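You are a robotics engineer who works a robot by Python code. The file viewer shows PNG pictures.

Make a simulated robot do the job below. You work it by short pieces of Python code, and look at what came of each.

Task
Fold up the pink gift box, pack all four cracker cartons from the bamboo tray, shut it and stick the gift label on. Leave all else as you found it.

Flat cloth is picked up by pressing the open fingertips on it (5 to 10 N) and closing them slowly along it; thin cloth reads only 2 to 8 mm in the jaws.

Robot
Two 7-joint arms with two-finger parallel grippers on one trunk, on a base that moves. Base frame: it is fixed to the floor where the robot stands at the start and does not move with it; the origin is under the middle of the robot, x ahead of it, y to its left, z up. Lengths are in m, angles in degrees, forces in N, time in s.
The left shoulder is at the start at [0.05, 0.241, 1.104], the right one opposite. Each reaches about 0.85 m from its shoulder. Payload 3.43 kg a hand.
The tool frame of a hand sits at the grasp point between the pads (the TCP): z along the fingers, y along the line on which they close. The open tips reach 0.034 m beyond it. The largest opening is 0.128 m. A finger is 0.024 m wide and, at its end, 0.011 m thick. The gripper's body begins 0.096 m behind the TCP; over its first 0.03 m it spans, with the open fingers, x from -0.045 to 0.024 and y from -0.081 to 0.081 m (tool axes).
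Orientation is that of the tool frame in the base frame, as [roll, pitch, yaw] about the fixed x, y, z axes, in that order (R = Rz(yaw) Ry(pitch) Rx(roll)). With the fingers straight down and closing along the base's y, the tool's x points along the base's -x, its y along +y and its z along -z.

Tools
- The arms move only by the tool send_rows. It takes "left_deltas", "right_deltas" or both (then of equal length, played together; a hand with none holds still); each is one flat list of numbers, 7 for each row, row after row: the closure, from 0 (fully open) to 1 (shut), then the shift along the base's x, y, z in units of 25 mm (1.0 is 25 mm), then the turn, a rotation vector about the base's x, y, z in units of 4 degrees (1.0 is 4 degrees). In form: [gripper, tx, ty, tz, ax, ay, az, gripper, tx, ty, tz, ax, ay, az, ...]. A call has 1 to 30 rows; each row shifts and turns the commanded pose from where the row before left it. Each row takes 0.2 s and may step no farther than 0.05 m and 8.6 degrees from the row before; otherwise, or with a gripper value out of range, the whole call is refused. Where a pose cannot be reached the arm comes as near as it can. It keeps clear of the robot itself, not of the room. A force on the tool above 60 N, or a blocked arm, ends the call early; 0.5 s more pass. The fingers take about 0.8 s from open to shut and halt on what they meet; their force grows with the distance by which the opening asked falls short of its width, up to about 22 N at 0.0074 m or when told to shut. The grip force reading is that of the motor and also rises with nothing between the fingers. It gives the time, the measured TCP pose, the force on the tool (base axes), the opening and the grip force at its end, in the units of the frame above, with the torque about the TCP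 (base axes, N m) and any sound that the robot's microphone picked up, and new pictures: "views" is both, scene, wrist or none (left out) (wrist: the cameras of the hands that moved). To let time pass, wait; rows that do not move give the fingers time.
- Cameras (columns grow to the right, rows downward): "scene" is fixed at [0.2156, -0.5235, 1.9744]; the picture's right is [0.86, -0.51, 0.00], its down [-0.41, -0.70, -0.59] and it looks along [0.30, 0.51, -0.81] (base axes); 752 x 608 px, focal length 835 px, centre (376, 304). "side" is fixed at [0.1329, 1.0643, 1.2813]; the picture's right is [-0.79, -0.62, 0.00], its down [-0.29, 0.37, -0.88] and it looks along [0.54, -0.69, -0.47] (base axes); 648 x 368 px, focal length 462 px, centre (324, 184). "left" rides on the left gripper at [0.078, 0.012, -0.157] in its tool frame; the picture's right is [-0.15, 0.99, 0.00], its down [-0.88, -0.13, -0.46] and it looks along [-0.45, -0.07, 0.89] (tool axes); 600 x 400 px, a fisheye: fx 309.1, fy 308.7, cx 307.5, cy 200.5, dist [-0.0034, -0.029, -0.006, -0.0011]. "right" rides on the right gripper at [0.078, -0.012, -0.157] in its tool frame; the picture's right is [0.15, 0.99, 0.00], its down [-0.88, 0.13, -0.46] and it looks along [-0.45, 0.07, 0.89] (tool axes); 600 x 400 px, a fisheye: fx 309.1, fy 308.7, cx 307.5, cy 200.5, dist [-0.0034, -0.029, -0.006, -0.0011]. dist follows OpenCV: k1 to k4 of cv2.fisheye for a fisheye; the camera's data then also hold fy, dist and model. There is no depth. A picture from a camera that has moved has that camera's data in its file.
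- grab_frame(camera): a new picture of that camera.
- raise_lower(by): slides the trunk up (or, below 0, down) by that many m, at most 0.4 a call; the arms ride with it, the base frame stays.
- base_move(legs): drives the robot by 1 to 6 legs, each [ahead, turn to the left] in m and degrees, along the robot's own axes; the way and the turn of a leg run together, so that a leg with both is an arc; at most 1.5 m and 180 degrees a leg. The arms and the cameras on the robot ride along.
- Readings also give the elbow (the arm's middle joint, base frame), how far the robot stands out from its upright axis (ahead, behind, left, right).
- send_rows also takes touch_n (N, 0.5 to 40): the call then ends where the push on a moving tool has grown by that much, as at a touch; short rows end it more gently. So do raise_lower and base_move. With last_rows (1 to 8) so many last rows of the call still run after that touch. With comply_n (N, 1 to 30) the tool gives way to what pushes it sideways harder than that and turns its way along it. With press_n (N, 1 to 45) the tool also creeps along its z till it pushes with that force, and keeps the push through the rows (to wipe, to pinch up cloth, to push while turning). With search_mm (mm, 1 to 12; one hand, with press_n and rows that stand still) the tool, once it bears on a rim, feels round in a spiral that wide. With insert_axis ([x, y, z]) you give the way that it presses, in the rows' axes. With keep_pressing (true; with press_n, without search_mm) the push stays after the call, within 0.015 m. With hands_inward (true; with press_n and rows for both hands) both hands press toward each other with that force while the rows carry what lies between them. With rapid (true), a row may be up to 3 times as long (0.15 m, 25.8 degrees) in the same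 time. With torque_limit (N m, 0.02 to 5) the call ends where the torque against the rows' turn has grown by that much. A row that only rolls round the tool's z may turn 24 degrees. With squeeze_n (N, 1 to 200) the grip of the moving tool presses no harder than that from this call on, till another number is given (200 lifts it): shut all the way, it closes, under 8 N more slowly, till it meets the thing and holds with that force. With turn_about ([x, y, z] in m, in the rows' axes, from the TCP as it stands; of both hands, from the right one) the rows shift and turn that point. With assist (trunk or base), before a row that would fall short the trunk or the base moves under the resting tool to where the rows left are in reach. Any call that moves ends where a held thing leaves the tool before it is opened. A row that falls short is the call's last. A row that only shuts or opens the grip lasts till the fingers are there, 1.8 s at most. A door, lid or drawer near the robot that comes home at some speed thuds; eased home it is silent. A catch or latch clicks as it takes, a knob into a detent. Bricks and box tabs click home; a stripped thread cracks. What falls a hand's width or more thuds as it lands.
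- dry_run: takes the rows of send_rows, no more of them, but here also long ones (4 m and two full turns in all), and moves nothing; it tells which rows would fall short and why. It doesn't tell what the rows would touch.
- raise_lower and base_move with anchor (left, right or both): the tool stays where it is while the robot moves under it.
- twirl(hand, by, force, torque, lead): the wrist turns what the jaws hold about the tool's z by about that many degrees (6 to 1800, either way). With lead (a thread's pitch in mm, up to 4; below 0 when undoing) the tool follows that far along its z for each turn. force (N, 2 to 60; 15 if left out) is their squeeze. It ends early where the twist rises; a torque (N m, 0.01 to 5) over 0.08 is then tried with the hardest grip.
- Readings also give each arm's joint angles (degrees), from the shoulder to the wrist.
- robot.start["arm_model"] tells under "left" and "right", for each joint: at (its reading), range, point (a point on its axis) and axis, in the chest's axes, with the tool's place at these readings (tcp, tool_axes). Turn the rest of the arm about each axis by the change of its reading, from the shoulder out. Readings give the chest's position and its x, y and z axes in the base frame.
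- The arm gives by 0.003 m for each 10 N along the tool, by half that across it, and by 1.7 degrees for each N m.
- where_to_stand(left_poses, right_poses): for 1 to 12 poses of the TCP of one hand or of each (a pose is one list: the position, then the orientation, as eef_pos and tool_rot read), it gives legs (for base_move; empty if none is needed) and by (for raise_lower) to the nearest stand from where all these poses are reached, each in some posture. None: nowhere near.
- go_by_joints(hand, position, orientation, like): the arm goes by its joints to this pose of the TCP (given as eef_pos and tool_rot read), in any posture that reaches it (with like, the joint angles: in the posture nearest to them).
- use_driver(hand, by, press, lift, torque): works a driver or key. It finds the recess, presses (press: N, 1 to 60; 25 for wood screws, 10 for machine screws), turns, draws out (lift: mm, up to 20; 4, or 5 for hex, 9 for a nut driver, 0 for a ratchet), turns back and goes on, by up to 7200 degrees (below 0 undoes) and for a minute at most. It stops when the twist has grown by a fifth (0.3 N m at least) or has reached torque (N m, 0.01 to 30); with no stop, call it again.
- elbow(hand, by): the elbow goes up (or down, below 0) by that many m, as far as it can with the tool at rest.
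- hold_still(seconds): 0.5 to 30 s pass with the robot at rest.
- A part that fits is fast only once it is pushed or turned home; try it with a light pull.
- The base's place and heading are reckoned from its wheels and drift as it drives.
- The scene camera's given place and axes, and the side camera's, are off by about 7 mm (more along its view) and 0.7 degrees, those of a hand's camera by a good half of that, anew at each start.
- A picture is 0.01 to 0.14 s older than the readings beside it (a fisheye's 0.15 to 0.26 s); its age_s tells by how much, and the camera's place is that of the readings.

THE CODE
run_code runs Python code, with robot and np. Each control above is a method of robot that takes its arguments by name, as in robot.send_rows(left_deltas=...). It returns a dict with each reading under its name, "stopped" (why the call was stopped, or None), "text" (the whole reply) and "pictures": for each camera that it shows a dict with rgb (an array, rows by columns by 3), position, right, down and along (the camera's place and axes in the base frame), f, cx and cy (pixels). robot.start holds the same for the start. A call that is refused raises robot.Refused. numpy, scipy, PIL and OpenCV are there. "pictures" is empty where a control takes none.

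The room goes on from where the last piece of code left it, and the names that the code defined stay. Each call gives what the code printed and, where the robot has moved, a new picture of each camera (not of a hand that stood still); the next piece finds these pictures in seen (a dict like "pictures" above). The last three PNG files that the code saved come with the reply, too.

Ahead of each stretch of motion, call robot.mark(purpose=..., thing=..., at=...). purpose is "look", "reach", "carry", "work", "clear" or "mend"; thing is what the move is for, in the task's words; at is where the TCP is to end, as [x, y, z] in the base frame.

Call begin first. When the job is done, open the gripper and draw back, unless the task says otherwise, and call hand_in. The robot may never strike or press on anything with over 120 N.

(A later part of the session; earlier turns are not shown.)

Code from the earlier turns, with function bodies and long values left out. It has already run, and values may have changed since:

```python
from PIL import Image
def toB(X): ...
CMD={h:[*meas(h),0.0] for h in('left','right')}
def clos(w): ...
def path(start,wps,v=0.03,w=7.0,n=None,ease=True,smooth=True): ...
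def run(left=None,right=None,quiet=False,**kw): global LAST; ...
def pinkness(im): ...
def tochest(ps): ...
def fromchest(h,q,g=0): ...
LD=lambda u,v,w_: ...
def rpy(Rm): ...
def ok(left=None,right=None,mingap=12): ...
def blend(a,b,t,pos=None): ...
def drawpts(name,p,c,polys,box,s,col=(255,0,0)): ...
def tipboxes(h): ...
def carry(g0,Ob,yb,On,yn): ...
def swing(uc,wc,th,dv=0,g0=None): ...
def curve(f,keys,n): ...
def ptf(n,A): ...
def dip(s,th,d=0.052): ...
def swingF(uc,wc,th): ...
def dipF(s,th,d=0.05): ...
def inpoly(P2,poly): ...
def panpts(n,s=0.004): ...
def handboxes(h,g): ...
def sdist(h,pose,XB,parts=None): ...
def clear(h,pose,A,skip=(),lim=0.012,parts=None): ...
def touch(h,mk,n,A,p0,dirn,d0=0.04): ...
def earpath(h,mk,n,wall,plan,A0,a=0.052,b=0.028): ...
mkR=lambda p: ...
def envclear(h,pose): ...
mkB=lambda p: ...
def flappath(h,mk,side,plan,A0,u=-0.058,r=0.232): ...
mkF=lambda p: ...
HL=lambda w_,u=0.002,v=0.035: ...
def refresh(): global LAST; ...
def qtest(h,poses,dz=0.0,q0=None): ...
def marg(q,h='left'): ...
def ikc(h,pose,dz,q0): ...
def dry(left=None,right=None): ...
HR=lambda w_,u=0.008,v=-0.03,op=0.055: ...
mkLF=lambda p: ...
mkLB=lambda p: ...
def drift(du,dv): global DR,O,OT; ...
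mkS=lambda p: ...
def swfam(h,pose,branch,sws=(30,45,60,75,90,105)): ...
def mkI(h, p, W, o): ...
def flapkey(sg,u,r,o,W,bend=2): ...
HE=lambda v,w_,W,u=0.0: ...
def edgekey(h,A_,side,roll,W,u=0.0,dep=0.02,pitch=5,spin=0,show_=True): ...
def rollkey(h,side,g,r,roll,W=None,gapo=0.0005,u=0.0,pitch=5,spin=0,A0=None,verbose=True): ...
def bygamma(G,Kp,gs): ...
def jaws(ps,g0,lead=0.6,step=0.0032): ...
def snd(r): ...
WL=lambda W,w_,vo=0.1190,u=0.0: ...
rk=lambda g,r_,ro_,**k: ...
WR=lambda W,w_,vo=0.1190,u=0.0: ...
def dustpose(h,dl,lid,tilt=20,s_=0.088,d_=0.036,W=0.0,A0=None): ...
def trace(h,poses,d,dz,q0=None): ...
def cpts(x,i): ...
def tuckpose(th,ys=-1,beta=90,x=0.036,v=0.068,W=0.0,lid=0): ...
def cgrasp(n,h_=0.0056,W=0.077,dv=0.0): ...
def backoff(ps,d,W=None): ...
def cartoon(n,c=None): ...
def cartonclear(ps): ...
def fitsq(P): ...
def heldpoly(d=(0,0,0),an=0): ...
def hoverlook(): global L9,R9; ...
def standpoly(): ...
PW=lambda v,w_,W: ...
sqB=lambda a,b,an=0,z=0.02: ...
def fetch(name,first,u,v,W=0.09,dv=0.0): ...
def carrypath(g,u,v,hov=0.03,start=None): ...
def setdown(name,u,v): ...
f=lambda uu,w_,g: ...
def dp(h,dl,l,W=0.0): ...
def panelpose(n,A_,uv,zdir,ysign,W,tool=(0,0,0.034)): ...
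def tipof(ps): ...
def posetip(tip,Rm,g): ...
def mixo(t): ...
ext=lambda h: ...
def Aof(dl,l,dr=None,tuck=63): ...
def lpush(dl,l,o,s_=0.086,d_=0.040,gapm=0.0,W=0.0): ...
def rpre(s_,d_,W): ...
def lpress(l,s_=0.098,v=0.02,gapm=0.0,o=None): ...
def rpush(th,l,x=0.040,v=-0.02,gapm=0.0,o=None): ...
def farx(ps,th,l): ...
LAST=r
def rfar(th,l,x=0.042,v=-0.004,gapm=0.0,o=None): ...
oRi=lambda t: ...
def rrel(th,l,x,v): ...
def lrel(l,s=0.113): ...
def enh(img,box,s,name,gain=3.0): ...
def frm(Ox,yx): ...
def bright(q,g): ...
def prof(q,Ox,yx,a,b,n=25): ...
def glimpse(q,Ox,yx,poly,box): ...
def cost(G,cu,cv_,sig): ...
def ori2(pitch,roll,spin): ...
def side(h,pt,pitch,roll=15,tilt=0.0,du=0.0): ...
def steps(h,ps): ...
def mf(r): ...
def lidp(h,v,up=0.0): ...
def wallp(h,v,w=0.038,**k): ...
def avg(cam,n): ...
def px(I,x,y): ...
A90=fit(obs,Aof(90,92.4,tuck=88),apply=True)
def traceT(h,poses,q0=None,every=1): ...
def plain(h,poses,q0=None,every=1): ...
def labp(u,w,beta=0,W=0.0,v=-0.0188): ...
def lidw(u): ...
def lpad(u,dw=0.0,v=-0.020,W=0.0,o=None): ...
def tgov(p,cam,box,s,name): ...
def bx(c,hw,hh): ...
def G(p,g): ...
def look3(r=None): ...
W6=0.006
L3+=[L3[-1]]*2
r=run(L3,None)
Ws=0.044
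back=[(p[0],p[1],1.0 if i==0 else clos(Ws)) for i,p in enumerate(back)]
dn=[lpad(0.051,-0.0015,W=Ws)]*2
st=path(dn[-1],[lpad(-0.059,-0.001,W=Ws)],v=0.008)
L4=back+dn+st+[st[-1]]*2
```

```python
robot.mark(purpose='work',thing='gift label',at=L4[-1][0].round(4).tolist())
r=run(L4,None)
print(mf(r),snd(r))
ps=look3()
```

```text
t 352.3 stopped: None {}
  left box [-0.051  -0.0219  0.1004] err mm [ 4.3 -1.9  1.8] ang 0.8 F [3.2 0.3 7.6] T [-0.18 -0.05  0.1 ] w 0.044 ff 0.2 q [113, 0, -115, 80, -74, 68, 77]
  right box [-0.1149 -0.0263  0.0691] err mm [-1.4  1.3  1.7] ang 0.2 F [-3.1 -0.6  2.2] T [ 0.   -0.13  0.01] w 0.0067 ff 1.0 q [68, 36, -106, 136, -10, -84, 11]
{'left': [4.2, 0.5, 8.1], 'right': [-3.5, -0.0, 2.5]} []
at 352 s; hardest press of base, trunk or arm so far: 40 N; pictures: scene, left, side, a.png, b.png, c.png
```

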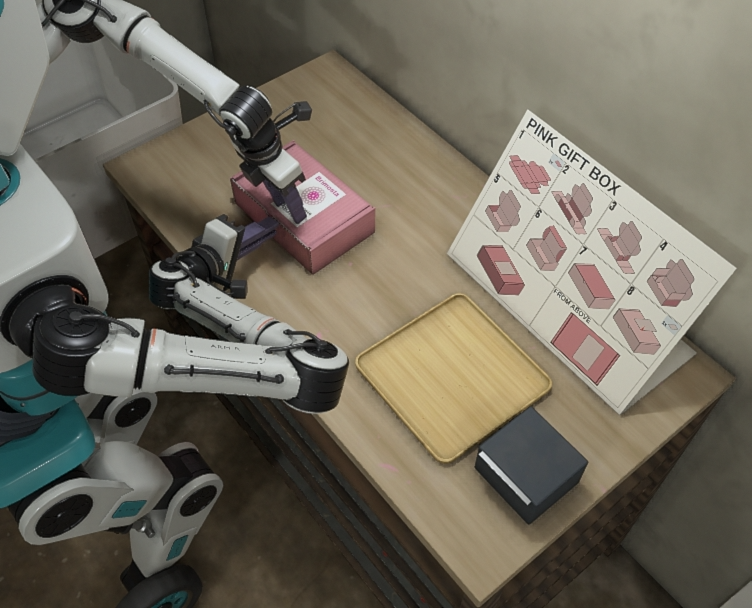

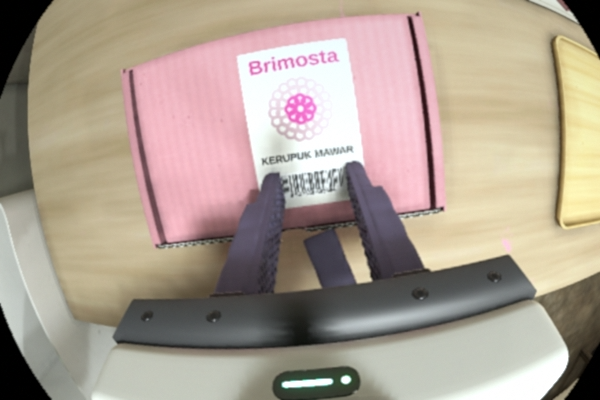

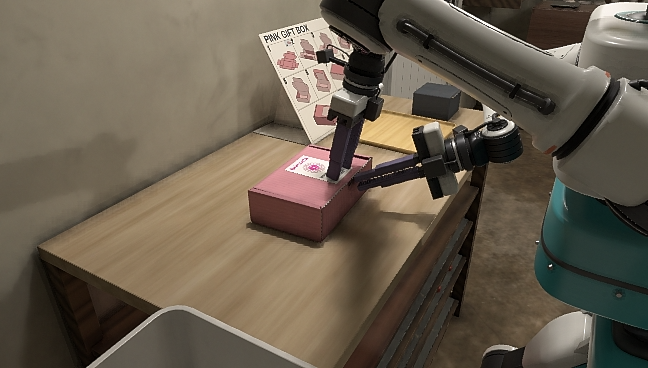

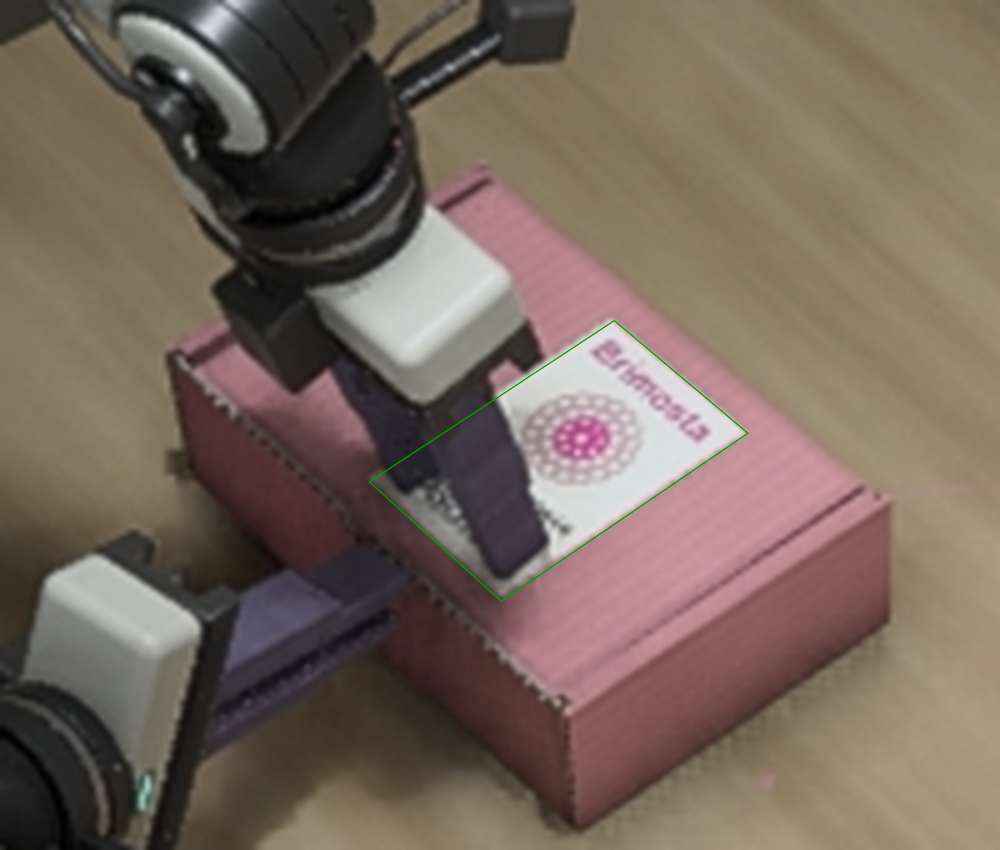

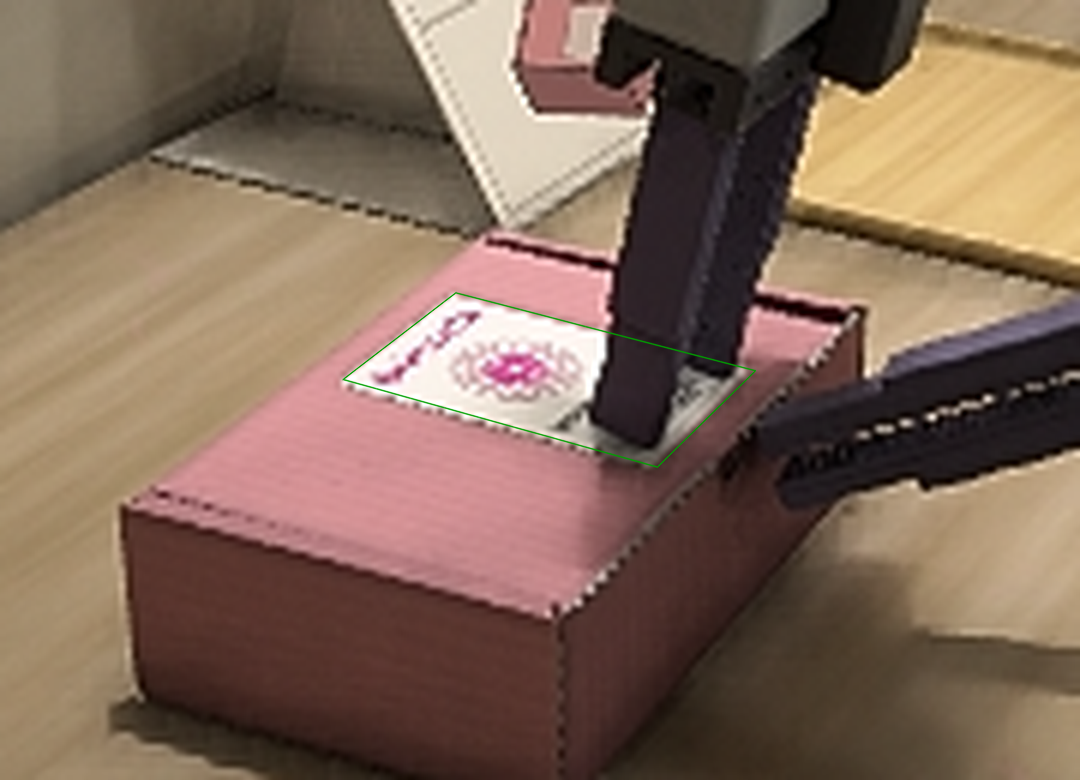

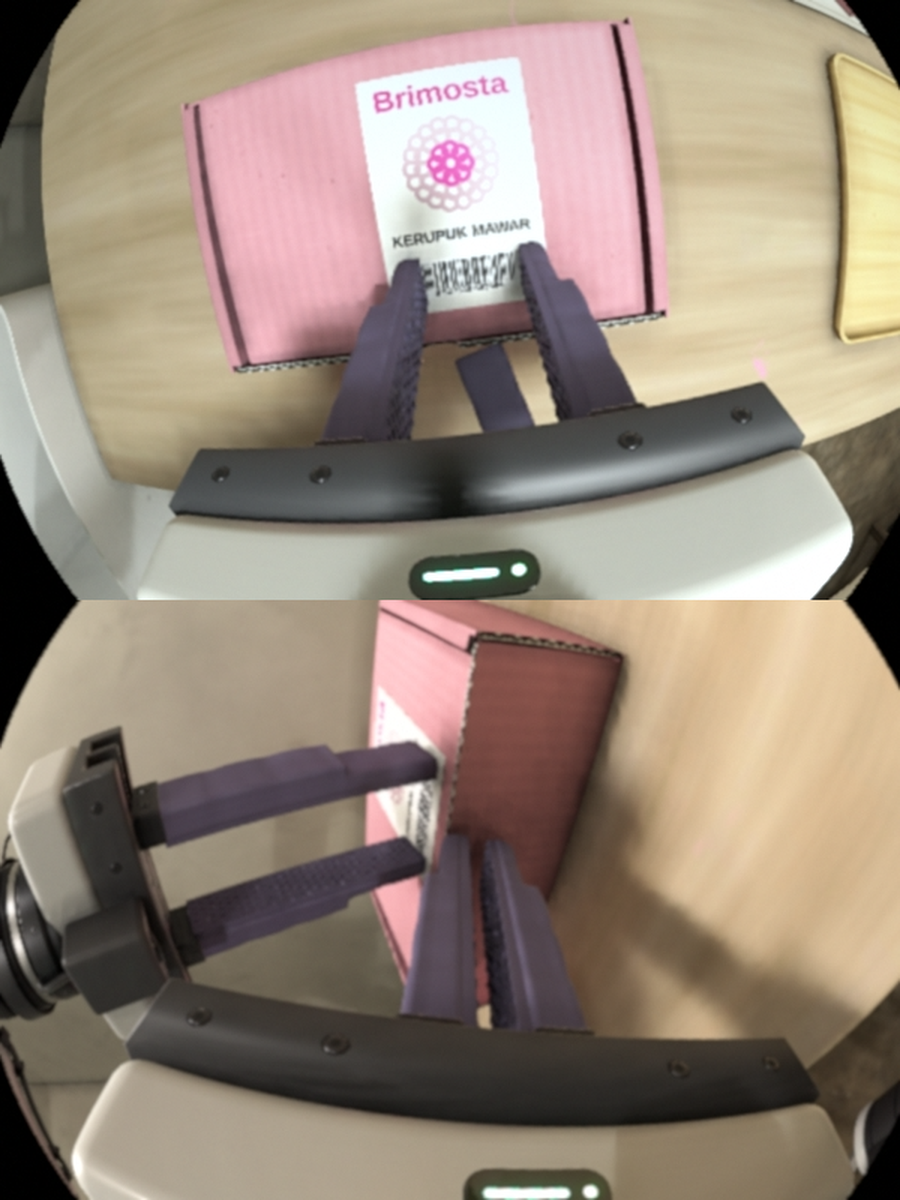

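```python
Wf=0.128
L5=path(CMD['left'],[lpad(-0.054,0.02,W=Ws),lpad(-0.045,0.08,v=0.02,W=0.09),lpad(-0.035,0.15,v=0.11,W=Wf)],v=0.03)
n=len(L5)
R5=path(CMD['right'],[labp(-0.098,0.058,25,W6,v=-0.026),labp(-0.105,0.11,28,0.03,v=-0.085),labp(-0.10,0.18,32,Wf,v=-0.19)],n=n)
R5=jaws(R5,clos(W6),lead=0.0); L5=jaws(L5,clos(Ws),lead=0.0)
L5+=[(L5[-1][0],L5[-1][1],0.0)]*3; R5+=[(R5[-1][0],R5[-1][1],0.0)]*3
print(ok(L5,R5),steps('left',L5),steps('right',R5))
plain('left',L5); plain('right',R5)
for a,b in zip(L5,R5): print(round((1-a[2])*128),clear('left',a,A90),envclear('left',a),'|',round((1-b[2])*128),clear('right',b,A90),envclear('right',b))
```

```text
rows 12 min gap 27 | right hand would fall short: row 3, 4, 5, 6, 7, 8, 9 (row 3: joint 4 at its end (1 is at the shoulder); short by 0.022 m and 1.0 degrees; the last pose is in reach with the trunk moved by -0.1 m; with assist the robot looks for a place from which the rows are in reach)
False (np.float64(0.028), np.float64(0.0)) (np.float64(0.03), np.float64(1.1))
    [ 0.009 -0.089  0.076] [114, 0, -115, 80, -73, 69, 76] err 0.0 0.0 elbow [-0.17  0.17  0.42]
    [ 0.012 -0.081  0.097] [115, 2, -113, 80, -72, 71, 74] err 0.0 0.0 elbow [-0.17  0.18  0.43]
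    [ 0.015 -0.066  0.12 ] [118, 5, -112, 81, -71, 73, 72] err 0.0 0.0 elbow [-0.17  0.19  0.44]
    [ 0.017 -0.05   0.143] [119, 7, -111, 81, -69, 75, 70] err 0.0 0.0 elbow [-0.18  0.21  0.45]
    [ 0.019 -0.03   0.162] [121, 10, -111, 83, -69, 77, 68] err 0.0 0.0 elbow [-0.19  0.23  0.46]
    [ 0.02  -0.008  0.179] [123, 14, -111, 84, -68, 79, 66] err 0.0 0.0 elbow [-0.19  0.24  0.47]
    [0.022 0.014 0.196] [125, 17, -110, 84, -67, 80, 64] err 0.0 0.0 elbow [-0.2   0.26  0.47]
    [0.023 0.033 0.21 ] [126, 20, -110, 84, -67, 82, 61] err 0.0 0.0 elbow [-0.21  0.27  0.47]
    [0.023 0.042 0.217] [126, 21, -110, 84, -66, 83, 60] err 0.0 0.0 elbow [-0.21  0.28  0.48]
    [0.023 0.042 0.217] [126, 21, -110, 84, -66, 83, 60] err 0.0 0.0 elbow [-0.21  0.28  0.48]
    [0.023 0.042 0.217] [126, 21, -110, 84, -66, 83, 60] err 0.0 0.0 elbow [-0.21  0.28  0.48]
    [0.023 0.042 0.217] [126, 21, -110, 84, -66, 83, 60] err 0.0 0.0 elbow [-0.21  0.28  0.48]
    [-0.037 -0.096  0.058] [69, 38, -106, 138, -9, -84, 10] err 0.0 0.0 elbow [-0.21 -0.47  0.21]
    [-0.044 -0.113  0.071] [71, 42, -105, 143, -6, -83, 10] err 0.0 0.0 elbow [-0.22 -0.49  0.22]
    [-0.046 -0.135  0.091] [76, 46, -104, 143, -1, -79, 9] err 15.1 0.2 elbow [-0.23 -0.51  0.24]
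    [-0.046 -0.158  0.11 ] [82, 52, -104, 143, 7, -72, 8] err 30.5 0.6 elbow [-0.24 -0.53  0.27]
    [-0.045 -0.182  0.127] [88, 60, -103, 143, 16, -63, 3] err 37.5 1.8 elbow [-0.27 -0.55  0.3 ]
    [-0.042 -0.207  0.143] [95, 69, -103, 143, 27, -55, -5] err 37.0 2.9 elbow [-0.31 -0.58  0.31]
    [-0.04  -0.231  0.159] [101, 76, -103, 143, 39, -51, -15] err 31.8 3.2 elbow [-0.35 -0.59  0.32]
    [-0.038 -0.252  0.173] [106, 82, -103, 143, 48, -49, -23] err 25.1 2.8 elbow [-0.38 -0.6   0.32]
    [-0.037 -0.262  0.18 ] [109, 84, -104, 143, 53, -49, -26] err 21.4 2.5 elbow [-0.4  -0.6   0.32]
    [-0.037 -0.262  0.18 ] [109, 84, -104, 143, 53, -49, -26] err 21.4 2.5 elbow [-0.4  -0.6   0.32]
    [-0.037 -0.262  0.18 ] [109, 84, -104, 143, 53, -49, -26] err 21.4 2.5 elbow [-0.4  -0.6   0.32]
    [-0.037 -0.262  0.18 ] [109, 84, -104, 143, 53, -49, -26] err 21.4 2.5 elbow [-0.4  -0.6   0.32]
44 {'lid': (11, 'f+')} {} | 6 {'F': (7, 'f-')} {}
52 {} {} | 12 {} {}
70 {} {} | 21 {} {}
87 {} {} | 30 {} {}
98 {} {} | 53 {} {}
107 {} {} | 76 {} {}
116 {} {} | 99 {} {}
124 {} {} | 119 {} {}
128 {} {} | 128 {} {}
128 {} {} | 128 {} {}
128 {} {} | 128 {} {}
128 {} {} | 128 {} {}
at 352 s; hardest press of base, trunk or arm so far: 40 N; pictures: scene, side
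```

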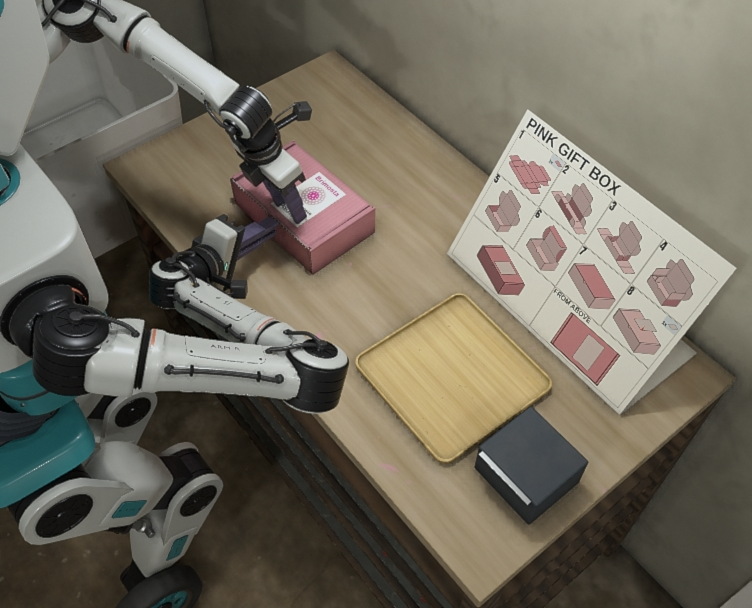

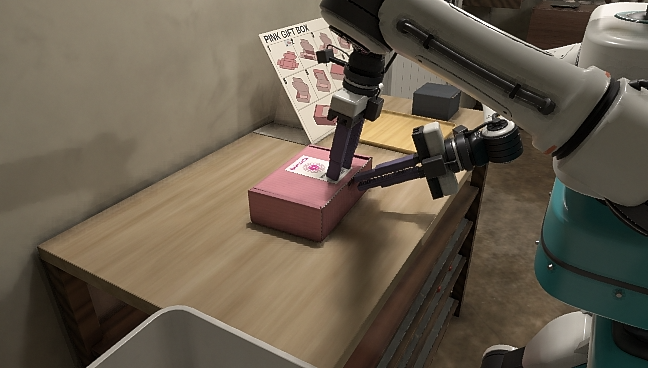

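```python
cands={
'a':[labp(-0.094,0.058,28,W6,v=-0.026),labp(-0.094,0.11,48,0.02,v=-0.075),labp(-0.06,0.17,65,Wf,v=-0.24)],
'b':[labp(-0.094,0.060,29,W6,v=-0.024),labp(-0.090,0.115,50,0.02,v=-0.06),labp(-0.04,0.17,60,Wf,v=-0.24)],
'c':[labp(-0.094,0.060,29,W6,v=-0.024),labp(-0.090,0.115,48,0.02,v=-0.06),labp(-0.01,0.17,52,Wf,v=-0.24)],
}
for k,w_ in cands.items():
    R5=path(CMD['right'],w_,v=0.03,w=6); n=len(R5)
    L5=path(CMD['left'],[lpad(-0.054,0.03,v=-0.015,W=Ws),lpad(-0.045,0.09,v=0.04,W=0.09),lpad(-0.035,0.15,v=0.13,W=Wf)],n=min(n,9))
    L5+=[L5[-1]]*(n-len(L5))
    print(k,n); print(ok(L5,R5),steps('right',R5),steps('left',L5))
    plain('right',R5)
    print([(clear('right',b,A90),envclear('right',b)) for b in R5])
```

```text
a 12
rows 12 min gap 23 | every row is in reach
True (np.float64(0.029), np.float64(5.8)) (np.float64(0.03), np.float64(0.0))
    [-0.034 -0.095  0.057] [70, 38, -105, 138, -6, -83, 10] err 0.0 0.0 elbow [-0.21 -0.47  0.21]
    [-0.038 -0.106  0.066] [73, 41, -101, 141, 5, -81, 8] err 0.0 0.0 elbow [-0.21 -0.48  0.23]
    [-0.038 -0.12   0.081] [79, 45, -97, 142, 19, -78, 6] err 0.0 0.0 elbow [-0.22 -0.5   0.26]
    [-0.037 -0.134  0.096] [84, 49, -92, 141, 35, -75, 1] err 0.0 0.0 elbow [-0.23 -0.51  0.28]
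    [-0.035 -0.151  0.109] [88, 52, -88, 139, 49, -72, -5] err 0.0 0.0 elbow [-0.24 -0.53  0.3 ]
    [-0.029 -0.175  0.12 ] [90, 57, -86, 137, 58, -69, -12] err 0.0 0.0 elbow [-0.26 -0.54  0.31]
    [-0.022 -0.2    0.129] [92, 61, -84, 134, 67, -68, -20] err 0.0 0.0 elbow [-0.28 -0.56  0.31]
    [-0.016 -0.226  0.139] [94, 65, -83, 130, 75, -68, -28] err 0.0 0.0 elbow [-0.29 -0.57  0.32]
    [-0.009 -0.252  0.148] [95, 67, -82, 125, 82, -70, -36] err 0.0 0.0 elbow [-0.31 -0.57  0.32]
    [-0.002 -0.277  0.158] [96, 68, -80, 120, 88, -72, -43] err 0.0 0.0 elbow [-0.31 -0.58  0.32]
    [ 0.003 -0.299  0.166] [97, 69, -80, 115, 92, -75, -48] err 0.0 0.0 elbow [-0.32 -0.58  0.32]
    [ 0.006 -0.31   0.17 ] [97, 69, -79, 112, 94, -77, -51] err 0.0 0.0 elbow [-0.32 -0.58  0.33]
[({'F': (3, 'f-'), 'lid': (11, 'f-'), 'tuck': (10, 'f-')}, {}), ({'F': (10, 'f-')}, {}), ({}, {}), ({}, {}), ({}, {}), ({}, {}), ({}, {}), ({}, {}), ({}, {}), ({}, {}), ({}, {}), ({}, {})]
b 13
rows 13 min gap 23 | every row is in reach
True (np.float64(0.028), np.float64(5.7)) (np.float64(0.03), np.float64(0.0))
    [-0.034 -0.093  0.057] [70, 37, -105, 138, -6, -83, 10] err 0.0 0.0 elbow [-0.2  -0.47  0.21]
    [-0.037 -0.1    0.066] [73, 39, -101, 140, 5, -82, 9] err 0.0 0.0 elbow [-0.21 -0.48  0.23]
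    [-0.037 -0.109  0.08 ] [78, 42, -96, 141, 19, -80, 6] err 0.0 0.0 elbow [-0.21 -0.49  0.25]
    [-0.035 -0.119  0.095] [83, 45, -91, 140, 34, -77, 2] err 0.0 0.0 elbow [-0.21 -0.5   0.28]
    [-0.033 -0.13   0.109] [87, 47, -87, 137, 48, -75, -3] err 0.0 0.0 elbow [-0.22 -0.51  0.29]
    [-0.028 -0.149  0.12 ] [89, 51, -85, 135, 56, -73, -9] err 0.0 0.0 elbow [-0.23 -0.52  0.3 ]
    [-0.019 -0.174  0.128] [90, 56, -83, 133, 62, -70, -16] err 0.0 0.0 elbow [-0.25 -0.54  0.31]
    [-0.01  -0.2    0.136] [91, 60, -82, 131, 68, -69, -23] err 0.0 0.0 elbow [-0.27 -0.55  0.31]
    [-0.002 -0.225  0.144] [92, 63, -81, 127, 74, -68, -30] err 0.0 0.0 elbow [-0.29 -0.56  0.31]
    [ 0.007 -0.251  0.152] [93, 66, -80, 124, 80, -69, -37] err 0.0 0.0 elbow [-0.3  -0.57  0.32]
    [ 0.015 -0.277  0.16 ] [93, 68, -79, 119, 85, -70, -43] err 0.0 0.0 elbow [-0.31 -0.58  0.32]
    [ 0.023 -0.298  0.167] [94, 69, -78, 115, 88, -71, -49] err 0.0 0.0 elbow [-0.32 -0.58  0.32]
    [ 0.026 -0.309  0.17 ] [94, 69, -78, 113, 90, -72, -51] err 0.0 0.0 elbow [-0.32 -0.58  0.32]
[({'F': (2, 'f-'), 'lid': (10, 'f-'), 'tuck': (9, 'f-')}, {}), ({'F': (9, 'f-')}, {}), ({}, {}), ({}, {}), ({}, {}), ({}, {}), ({}, {}), ({}, {}), ({}, {}), ({}, {}), ({}, {}), ({}, {}), ({}, {})]
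c 13
rows 13 min gap 23 | every row is in reach
True (np.float64(0.028), np.float64(5.7)) (np.float64(0.03), np.float64(0.0))
    [-0.034 -0.093  0.057] [70, 37, -105, 138, -6, -83, 10] err 0.0 0.0 elbow [-0.2  -0.47  0.21]
    [-0.037 -0.1    0.067] [73, 39, -101, 140, 5, -82, 9] err 0.0 0.0 elbow [-0.21 -0.48  0.23]
    [-0.037 -0.11   0.082] [78, 42, -96, 141, 19, -79, 6] err 0.0 0.0 elbow [-0.21 -0.49  0.25]
    [-0.035 -0.121  0.099] [83, 45, -91, 140, 35, -77, 2] err 0.0 0.0 elbow [-0.21 -0.5   0.28]
    [-0.031 -0.135  0.113] [87, 48, -87, 137, 49, -74, -4] err 0.0 0.0 elbow [-0.22 -0.51  0.3 ]
    [-0.021 -0.156  0.123] [89, 53, -85, 136, 53, -71, -9] err 0.0 0.0 elbow [-0.24 -0.53  0.3 ]
    [-0.009 -0.18   0.13 ] [90, 57, -84, 134, 58, -68, -16] err 0.0 0.0 elbow [-0.26 -0.55  0.31]
    [ 0.004 -0.204  0.138] [90, 61, -84, 131, 63, -66, -22] err 0.0 0.0 elbow [-0.28 -0.56  0.31]
    [ 0.016 -0.228  0.145] [91, 65, -83, 128, 68, -64, -29] err 0.0 0.0 elbow [-0.29 -0.57  0.31]
    [ 0.028 -0.253  0.153] [92, 67, -82, 124, 73, -63, -36] err 0.0 0.0 elbow [-0.31 -0.57  0.31]
    [ 0.041 -0.277  0.161] [92, 69, -81, 120, 77, -63, -43] err 0.0 0.0 elbow [-0.31 -0.58  0.31]
    [ 0.051 -0.297  0.167] [93, 70, -80, 116, 81, -63, -48] err 0.0 0.0 elbow [-0.32 -0.58  0.31]
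    [ 0.056 -0.307  0.17 ] [93, 70, -80, 114, 83, -63, -51] err 0.0 0.0 elbow [-0.32 -0.58  0.32]
[({'F': (2, 'f-'), 'lid': (10, 'f-'), 'tuck': (9, 'f-')}, {}), ({'F': (9, 'f-')}, {}), ({}, {}), ({}, {}), ({}, {}), ({}, {}), ({}, {}), ({}, {}), ({}, {}), ({}, {}), ({}, {}), ({}, {}), ({}, {})]
at 352 s; hardest press of base, trunk or arm so far: 40 N; pictures: scene, side
```

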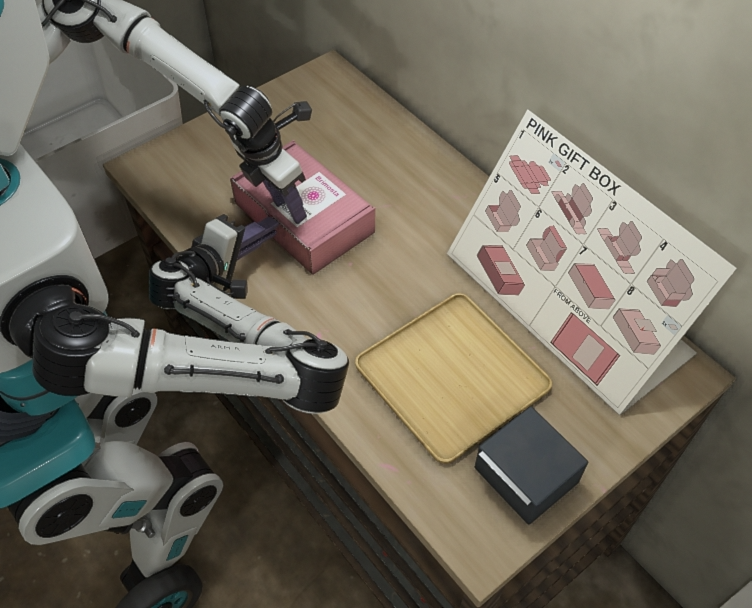

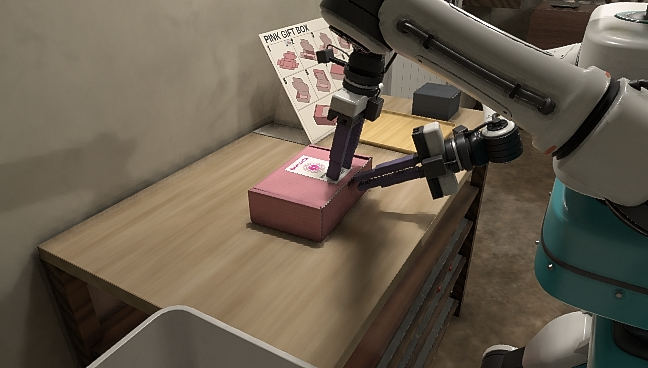

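```python
r0=labp(-0.091,0.055,25.5,W6,v=-0.021)
R5=[r0]+path(r0,[labp(-0.096,0.064,31,W6,v=-0.030),labp(-0.094,0.11,48,0.02,v=-0.075),labp(-0.06,0.17,65,Wf,v=-0.24)],v=0.03,w=6); n=len(R5)
L5=path(CMD['left'],[lpad(-0.050,0.03,v=-0.015,W=Ws),lpad(-0.040,0.09,v=0.04,W=0.09),lpad(-0.030,0.15,v=0.13,W=Wf)],n=9)
R5=jaws(R5,clos(W6),lead=0.0); L5=jaws(L5,clos(Ws),lead=0.0)
R5+=[(R5[-1][0],R5[-1][1],0.0)]*2; L5+=[(L5[-1][0],L5[-1][1],0.0)]*(len(R5)-len(L5))
good=ok(L5,R5); print(steps('right',R5),steps('left',L5))
print([(clear('right',b,A90),envclear('right',b)) for b in R5[:5]],[(clear('left',b,A90),envclear('left',b)) for b in L5[:3]])
if good:
    robot.mark(purpose='clear',thing='pink gift box',at=L5[-1][0].round(4).tolist())
    r=run(L5,R5)
    print(mf(r),snd(r))
    ps=look3()
```

```text
rows 15 min gap 28 | every row is in reach
(np.float64(0.028), np.float64(5.6)) (np.float64(0.03), np.float64(0.0))
[({'F': (6, 'f-'), 'tuck': (11, 'f-')}, {}), ({'F': (7, 'f-')}, {}), ({}, {}), ({}, {}), ({}, {})] [({'lid': (12, 'f+')}, {}), ({}, {}), ({}, {})]
t 355.7 stopped: None {}
  left box [-0.0231  0.1298  0.2478] err mm [ 3.2 -0.2 -3. ] ang 0.6 F [-0.8 -0.  -0.5] T [0.   0.   0.02] w 0.1279 ff 0.0 q [126, 23, -111, 85, -67, 83, 58]
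  right box [-0.0732 -0.247   0.2011] err mm [0.7 1.8 1.3] ang 0.3 F [-1.2  0.   0.4] T [ 0.02 -0.04  0.02] w 0.1273 ff 0.0 q [97, 69, -79, 113, 94, -77, -50]
{'left': [0.3, 0.1, -0.1], 'right': [0.2, -0.0, 0.2]} []
at 356 s; hardest press of base, trunk or arm so far: 40 N; pictures: scene, right, left, side, a.png, b.png, c.png
```

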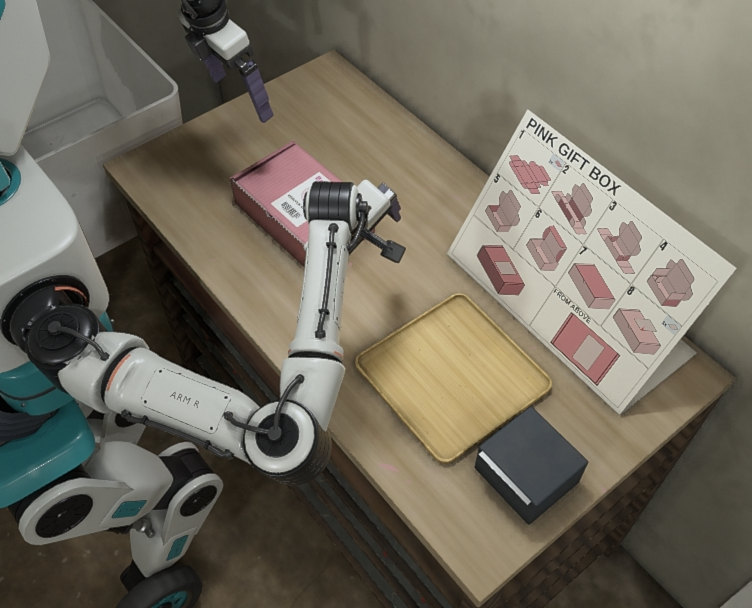

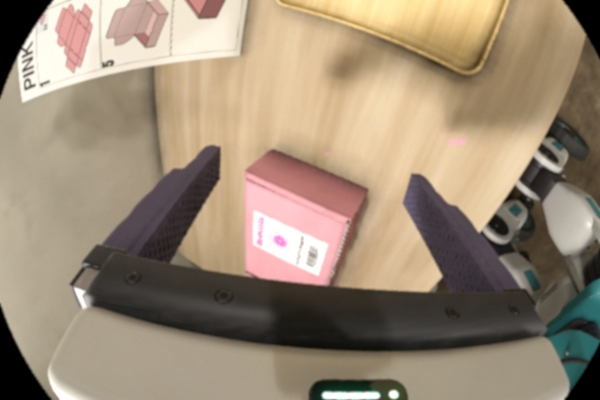

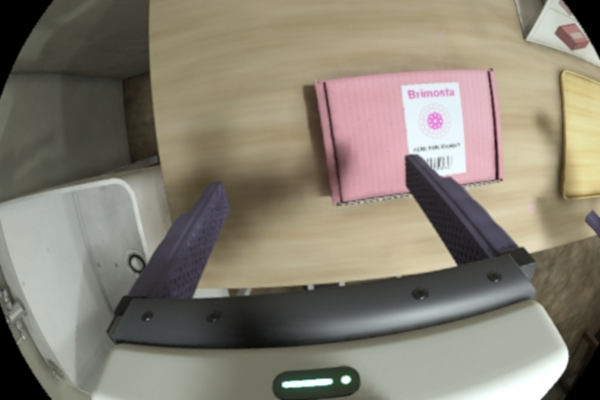

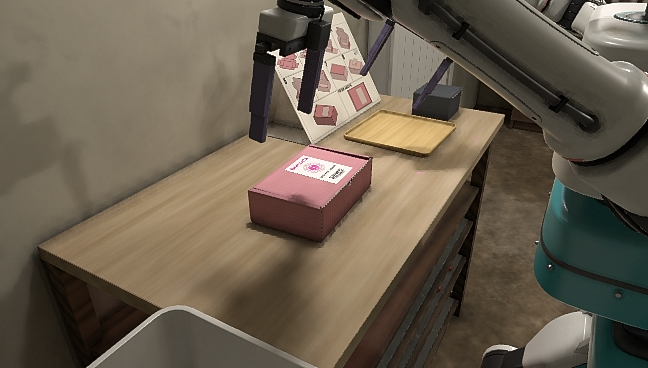

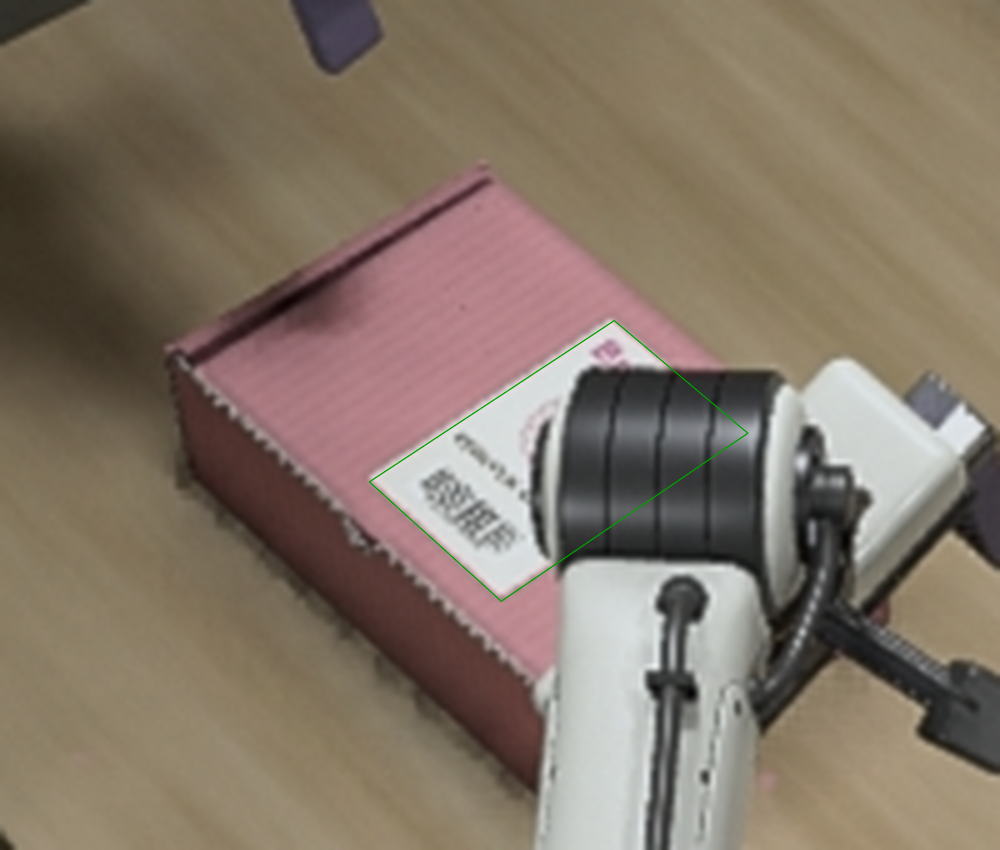

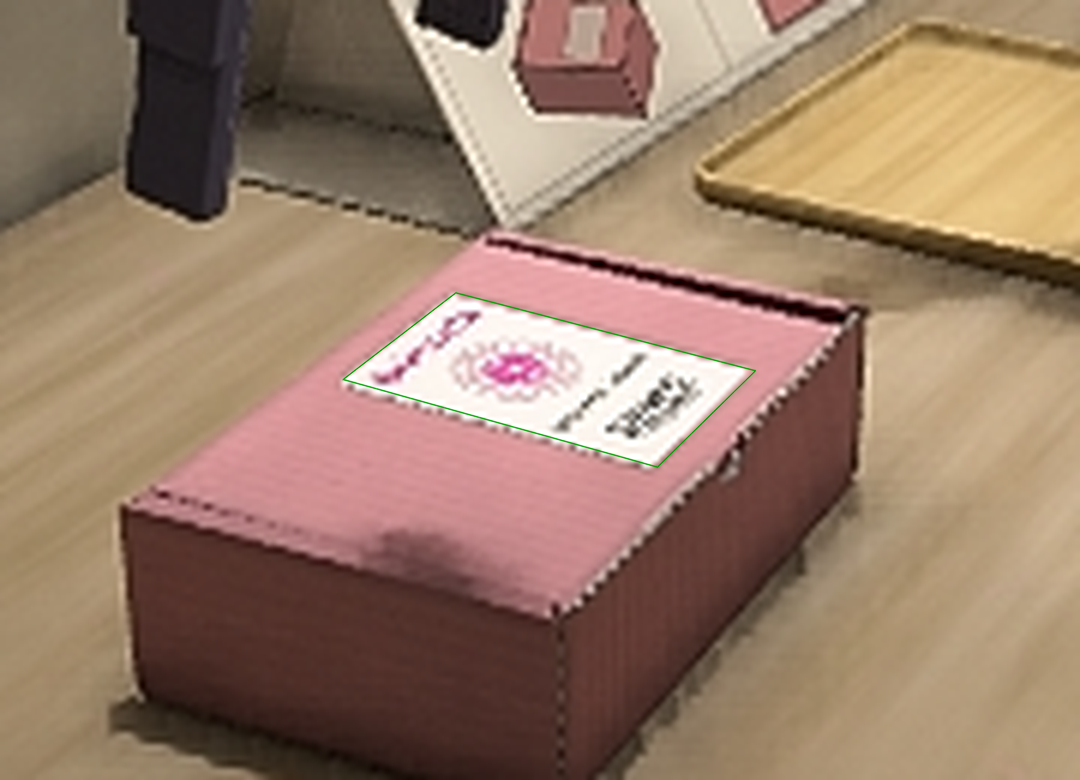

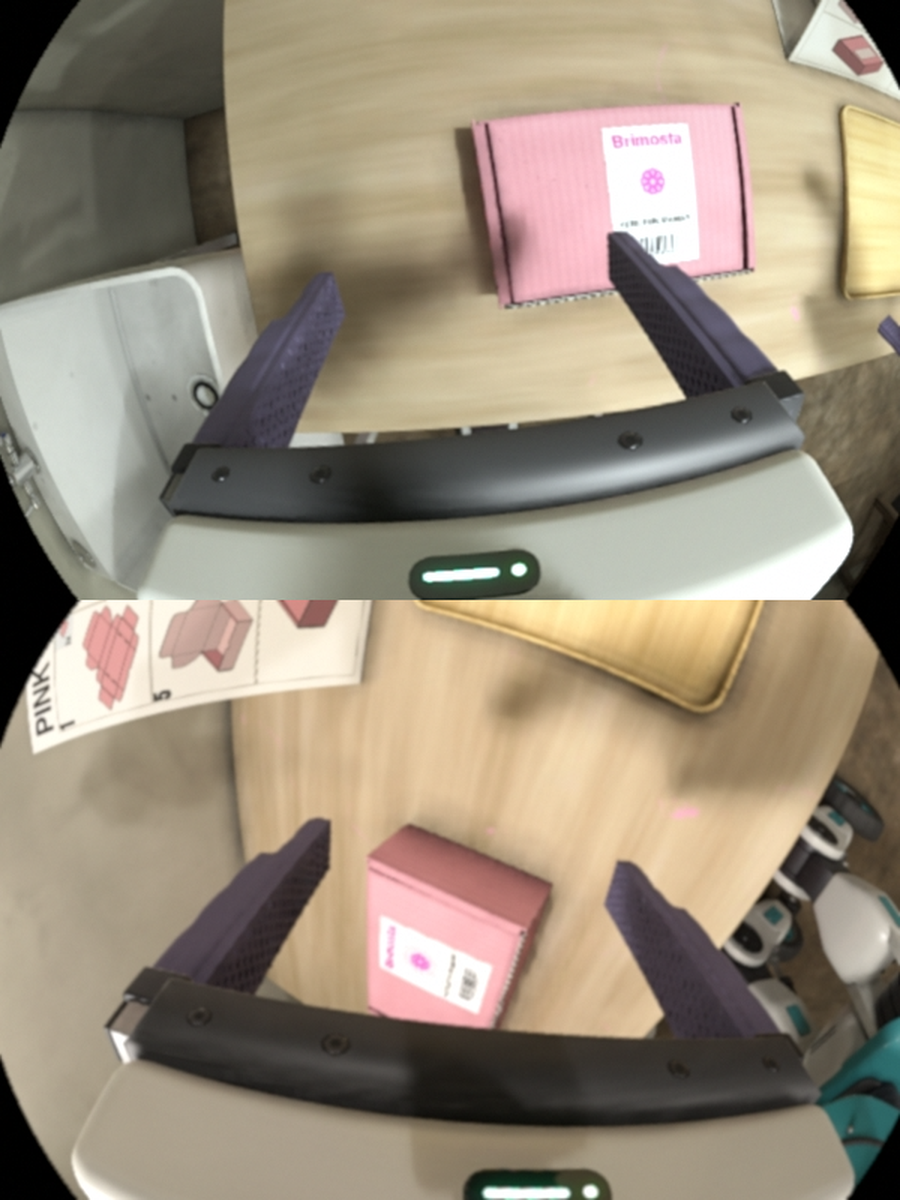

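```python
s0=robot.start['pictures']
print(s0.keys())
Image.fromarray(np.hstack([s0['scene']['rgb'],ps['scene']['rgb']])).save('a.png')
if 'side' in s0: Image.fromarray(np.vstack([s0['side']['rgb'],ps['side']['rgb']])).resize((972,1104),Image.LANCZOS).save('b.png')
Image.fromarray(ps['scene']['rgb'][100:425,440:745]).resize((305*4,325*4),Image.LANCZOS).save('c.png')
print(LAST['text'][-200:])
```

```text
dict_keys(['scene', 'right', 'left', 'side'])
 0.28, 0.415, 0.589]
chest position: [0.105, 0.3678, 1.1072]
chest axes: [[0.9884, 0.152, 0.0], [-0.152, 0.9884, 0.0], [0.0, 0.0, 1.0]]
hardest press of base, trunk or arm so far: 40 N
stops so far: 1
at 356 s; hardest press of base, trunk or arm so far: 40 N; pictures: a.png, b.png, c.png
```

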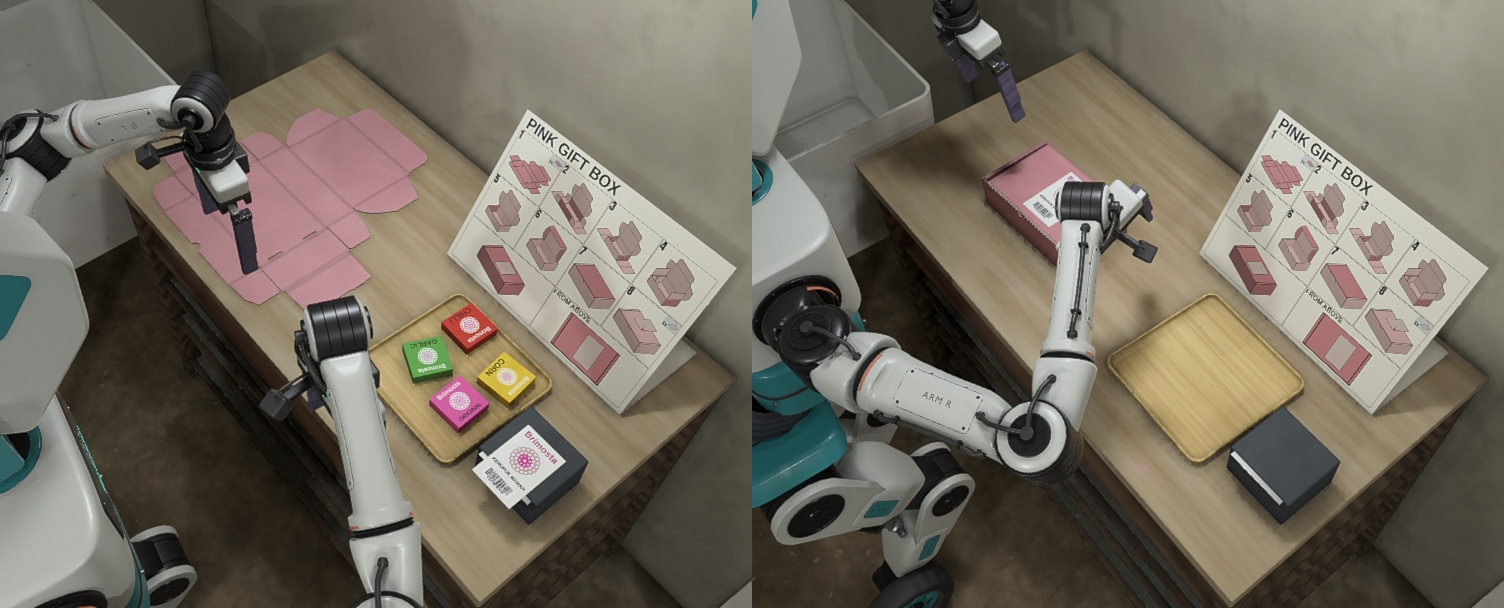

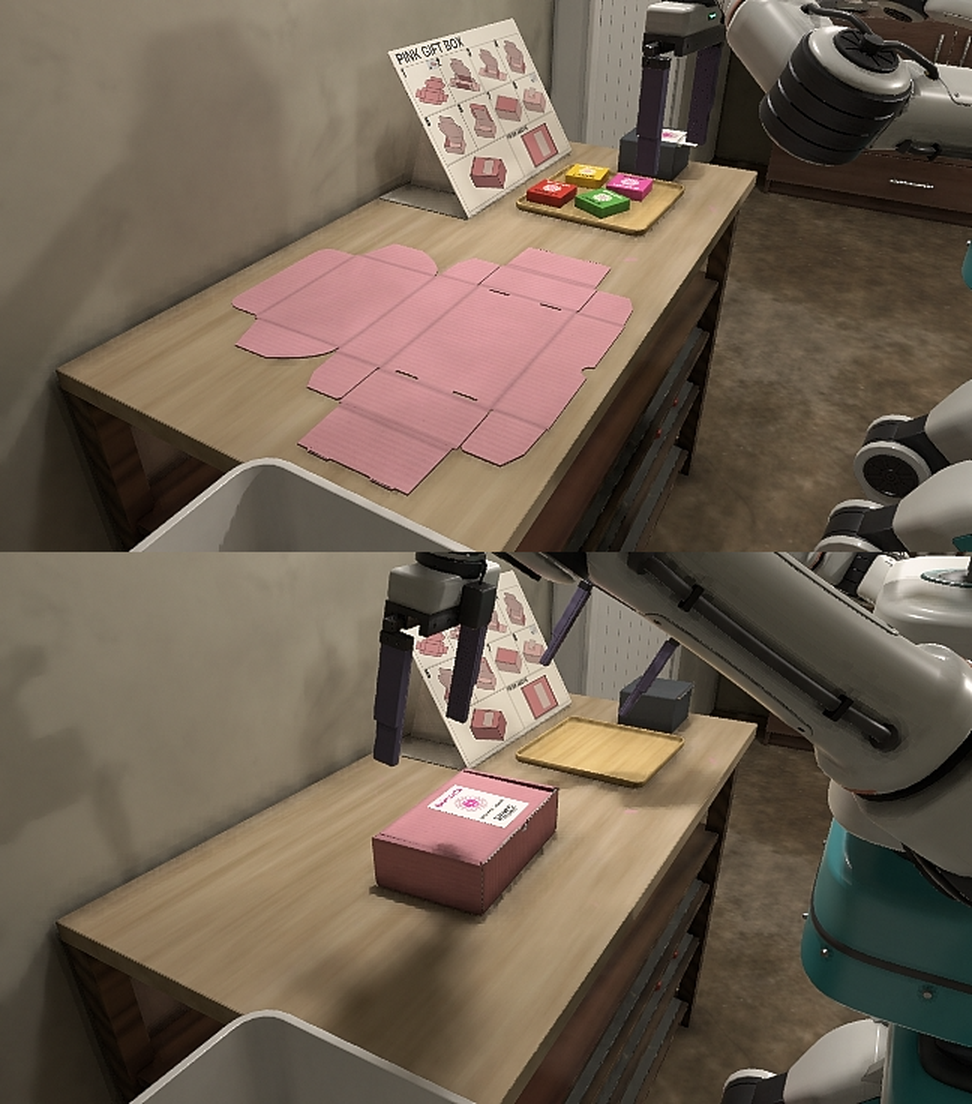

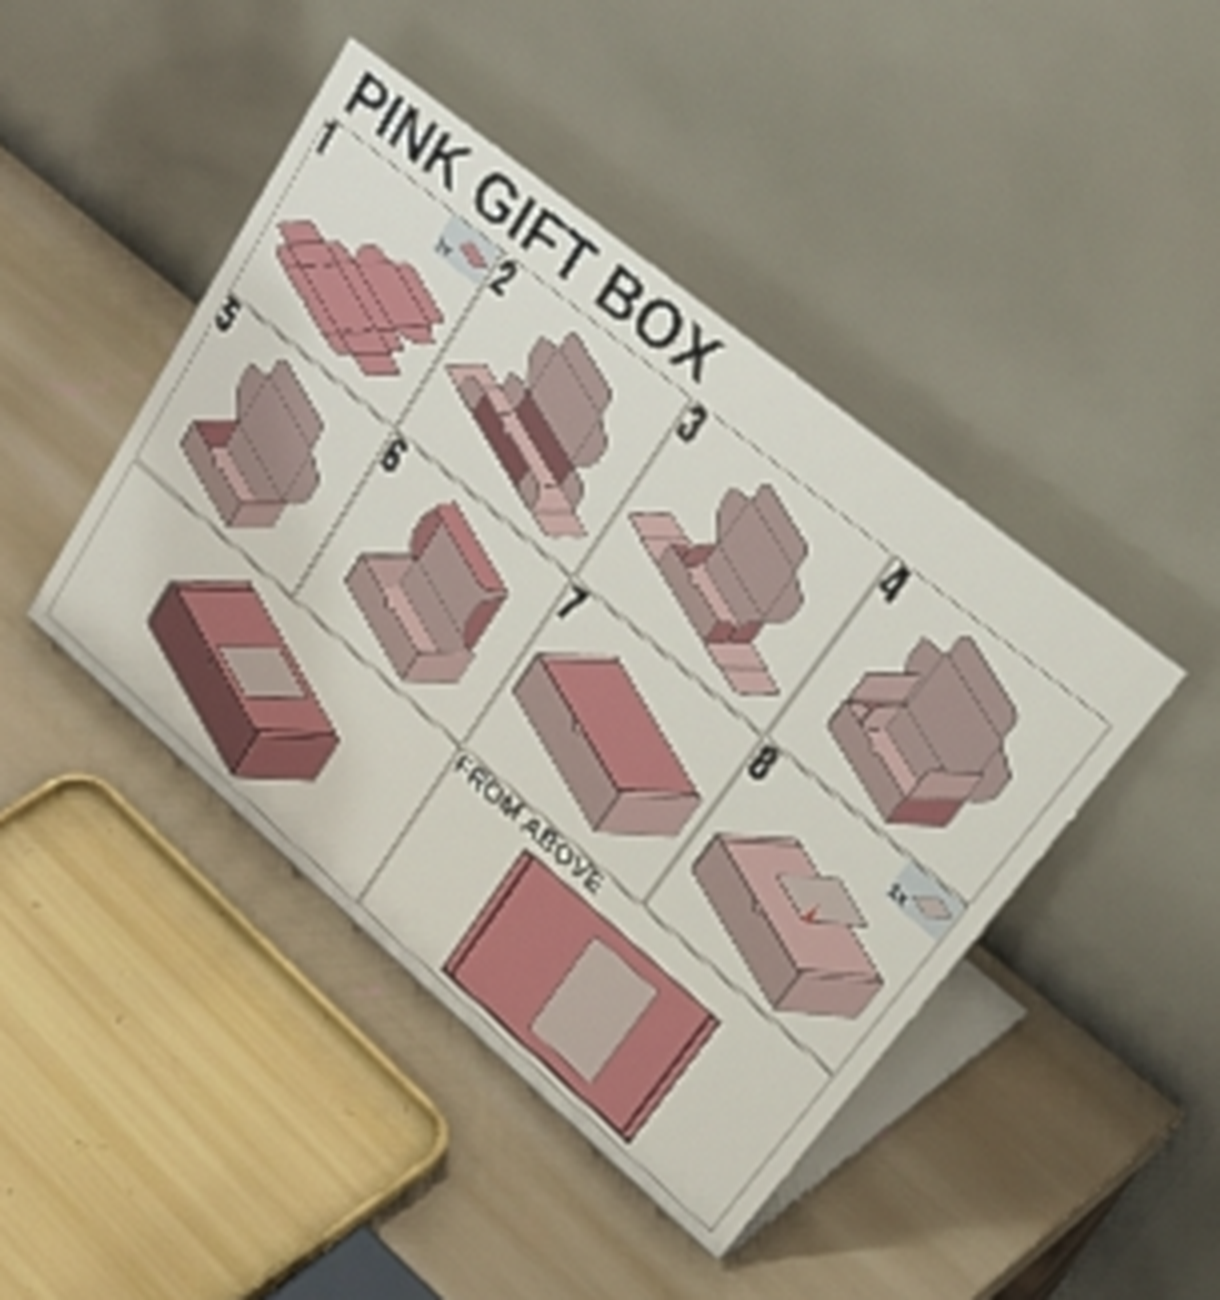

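Request:
hand_in()

```text
Handed in.
```

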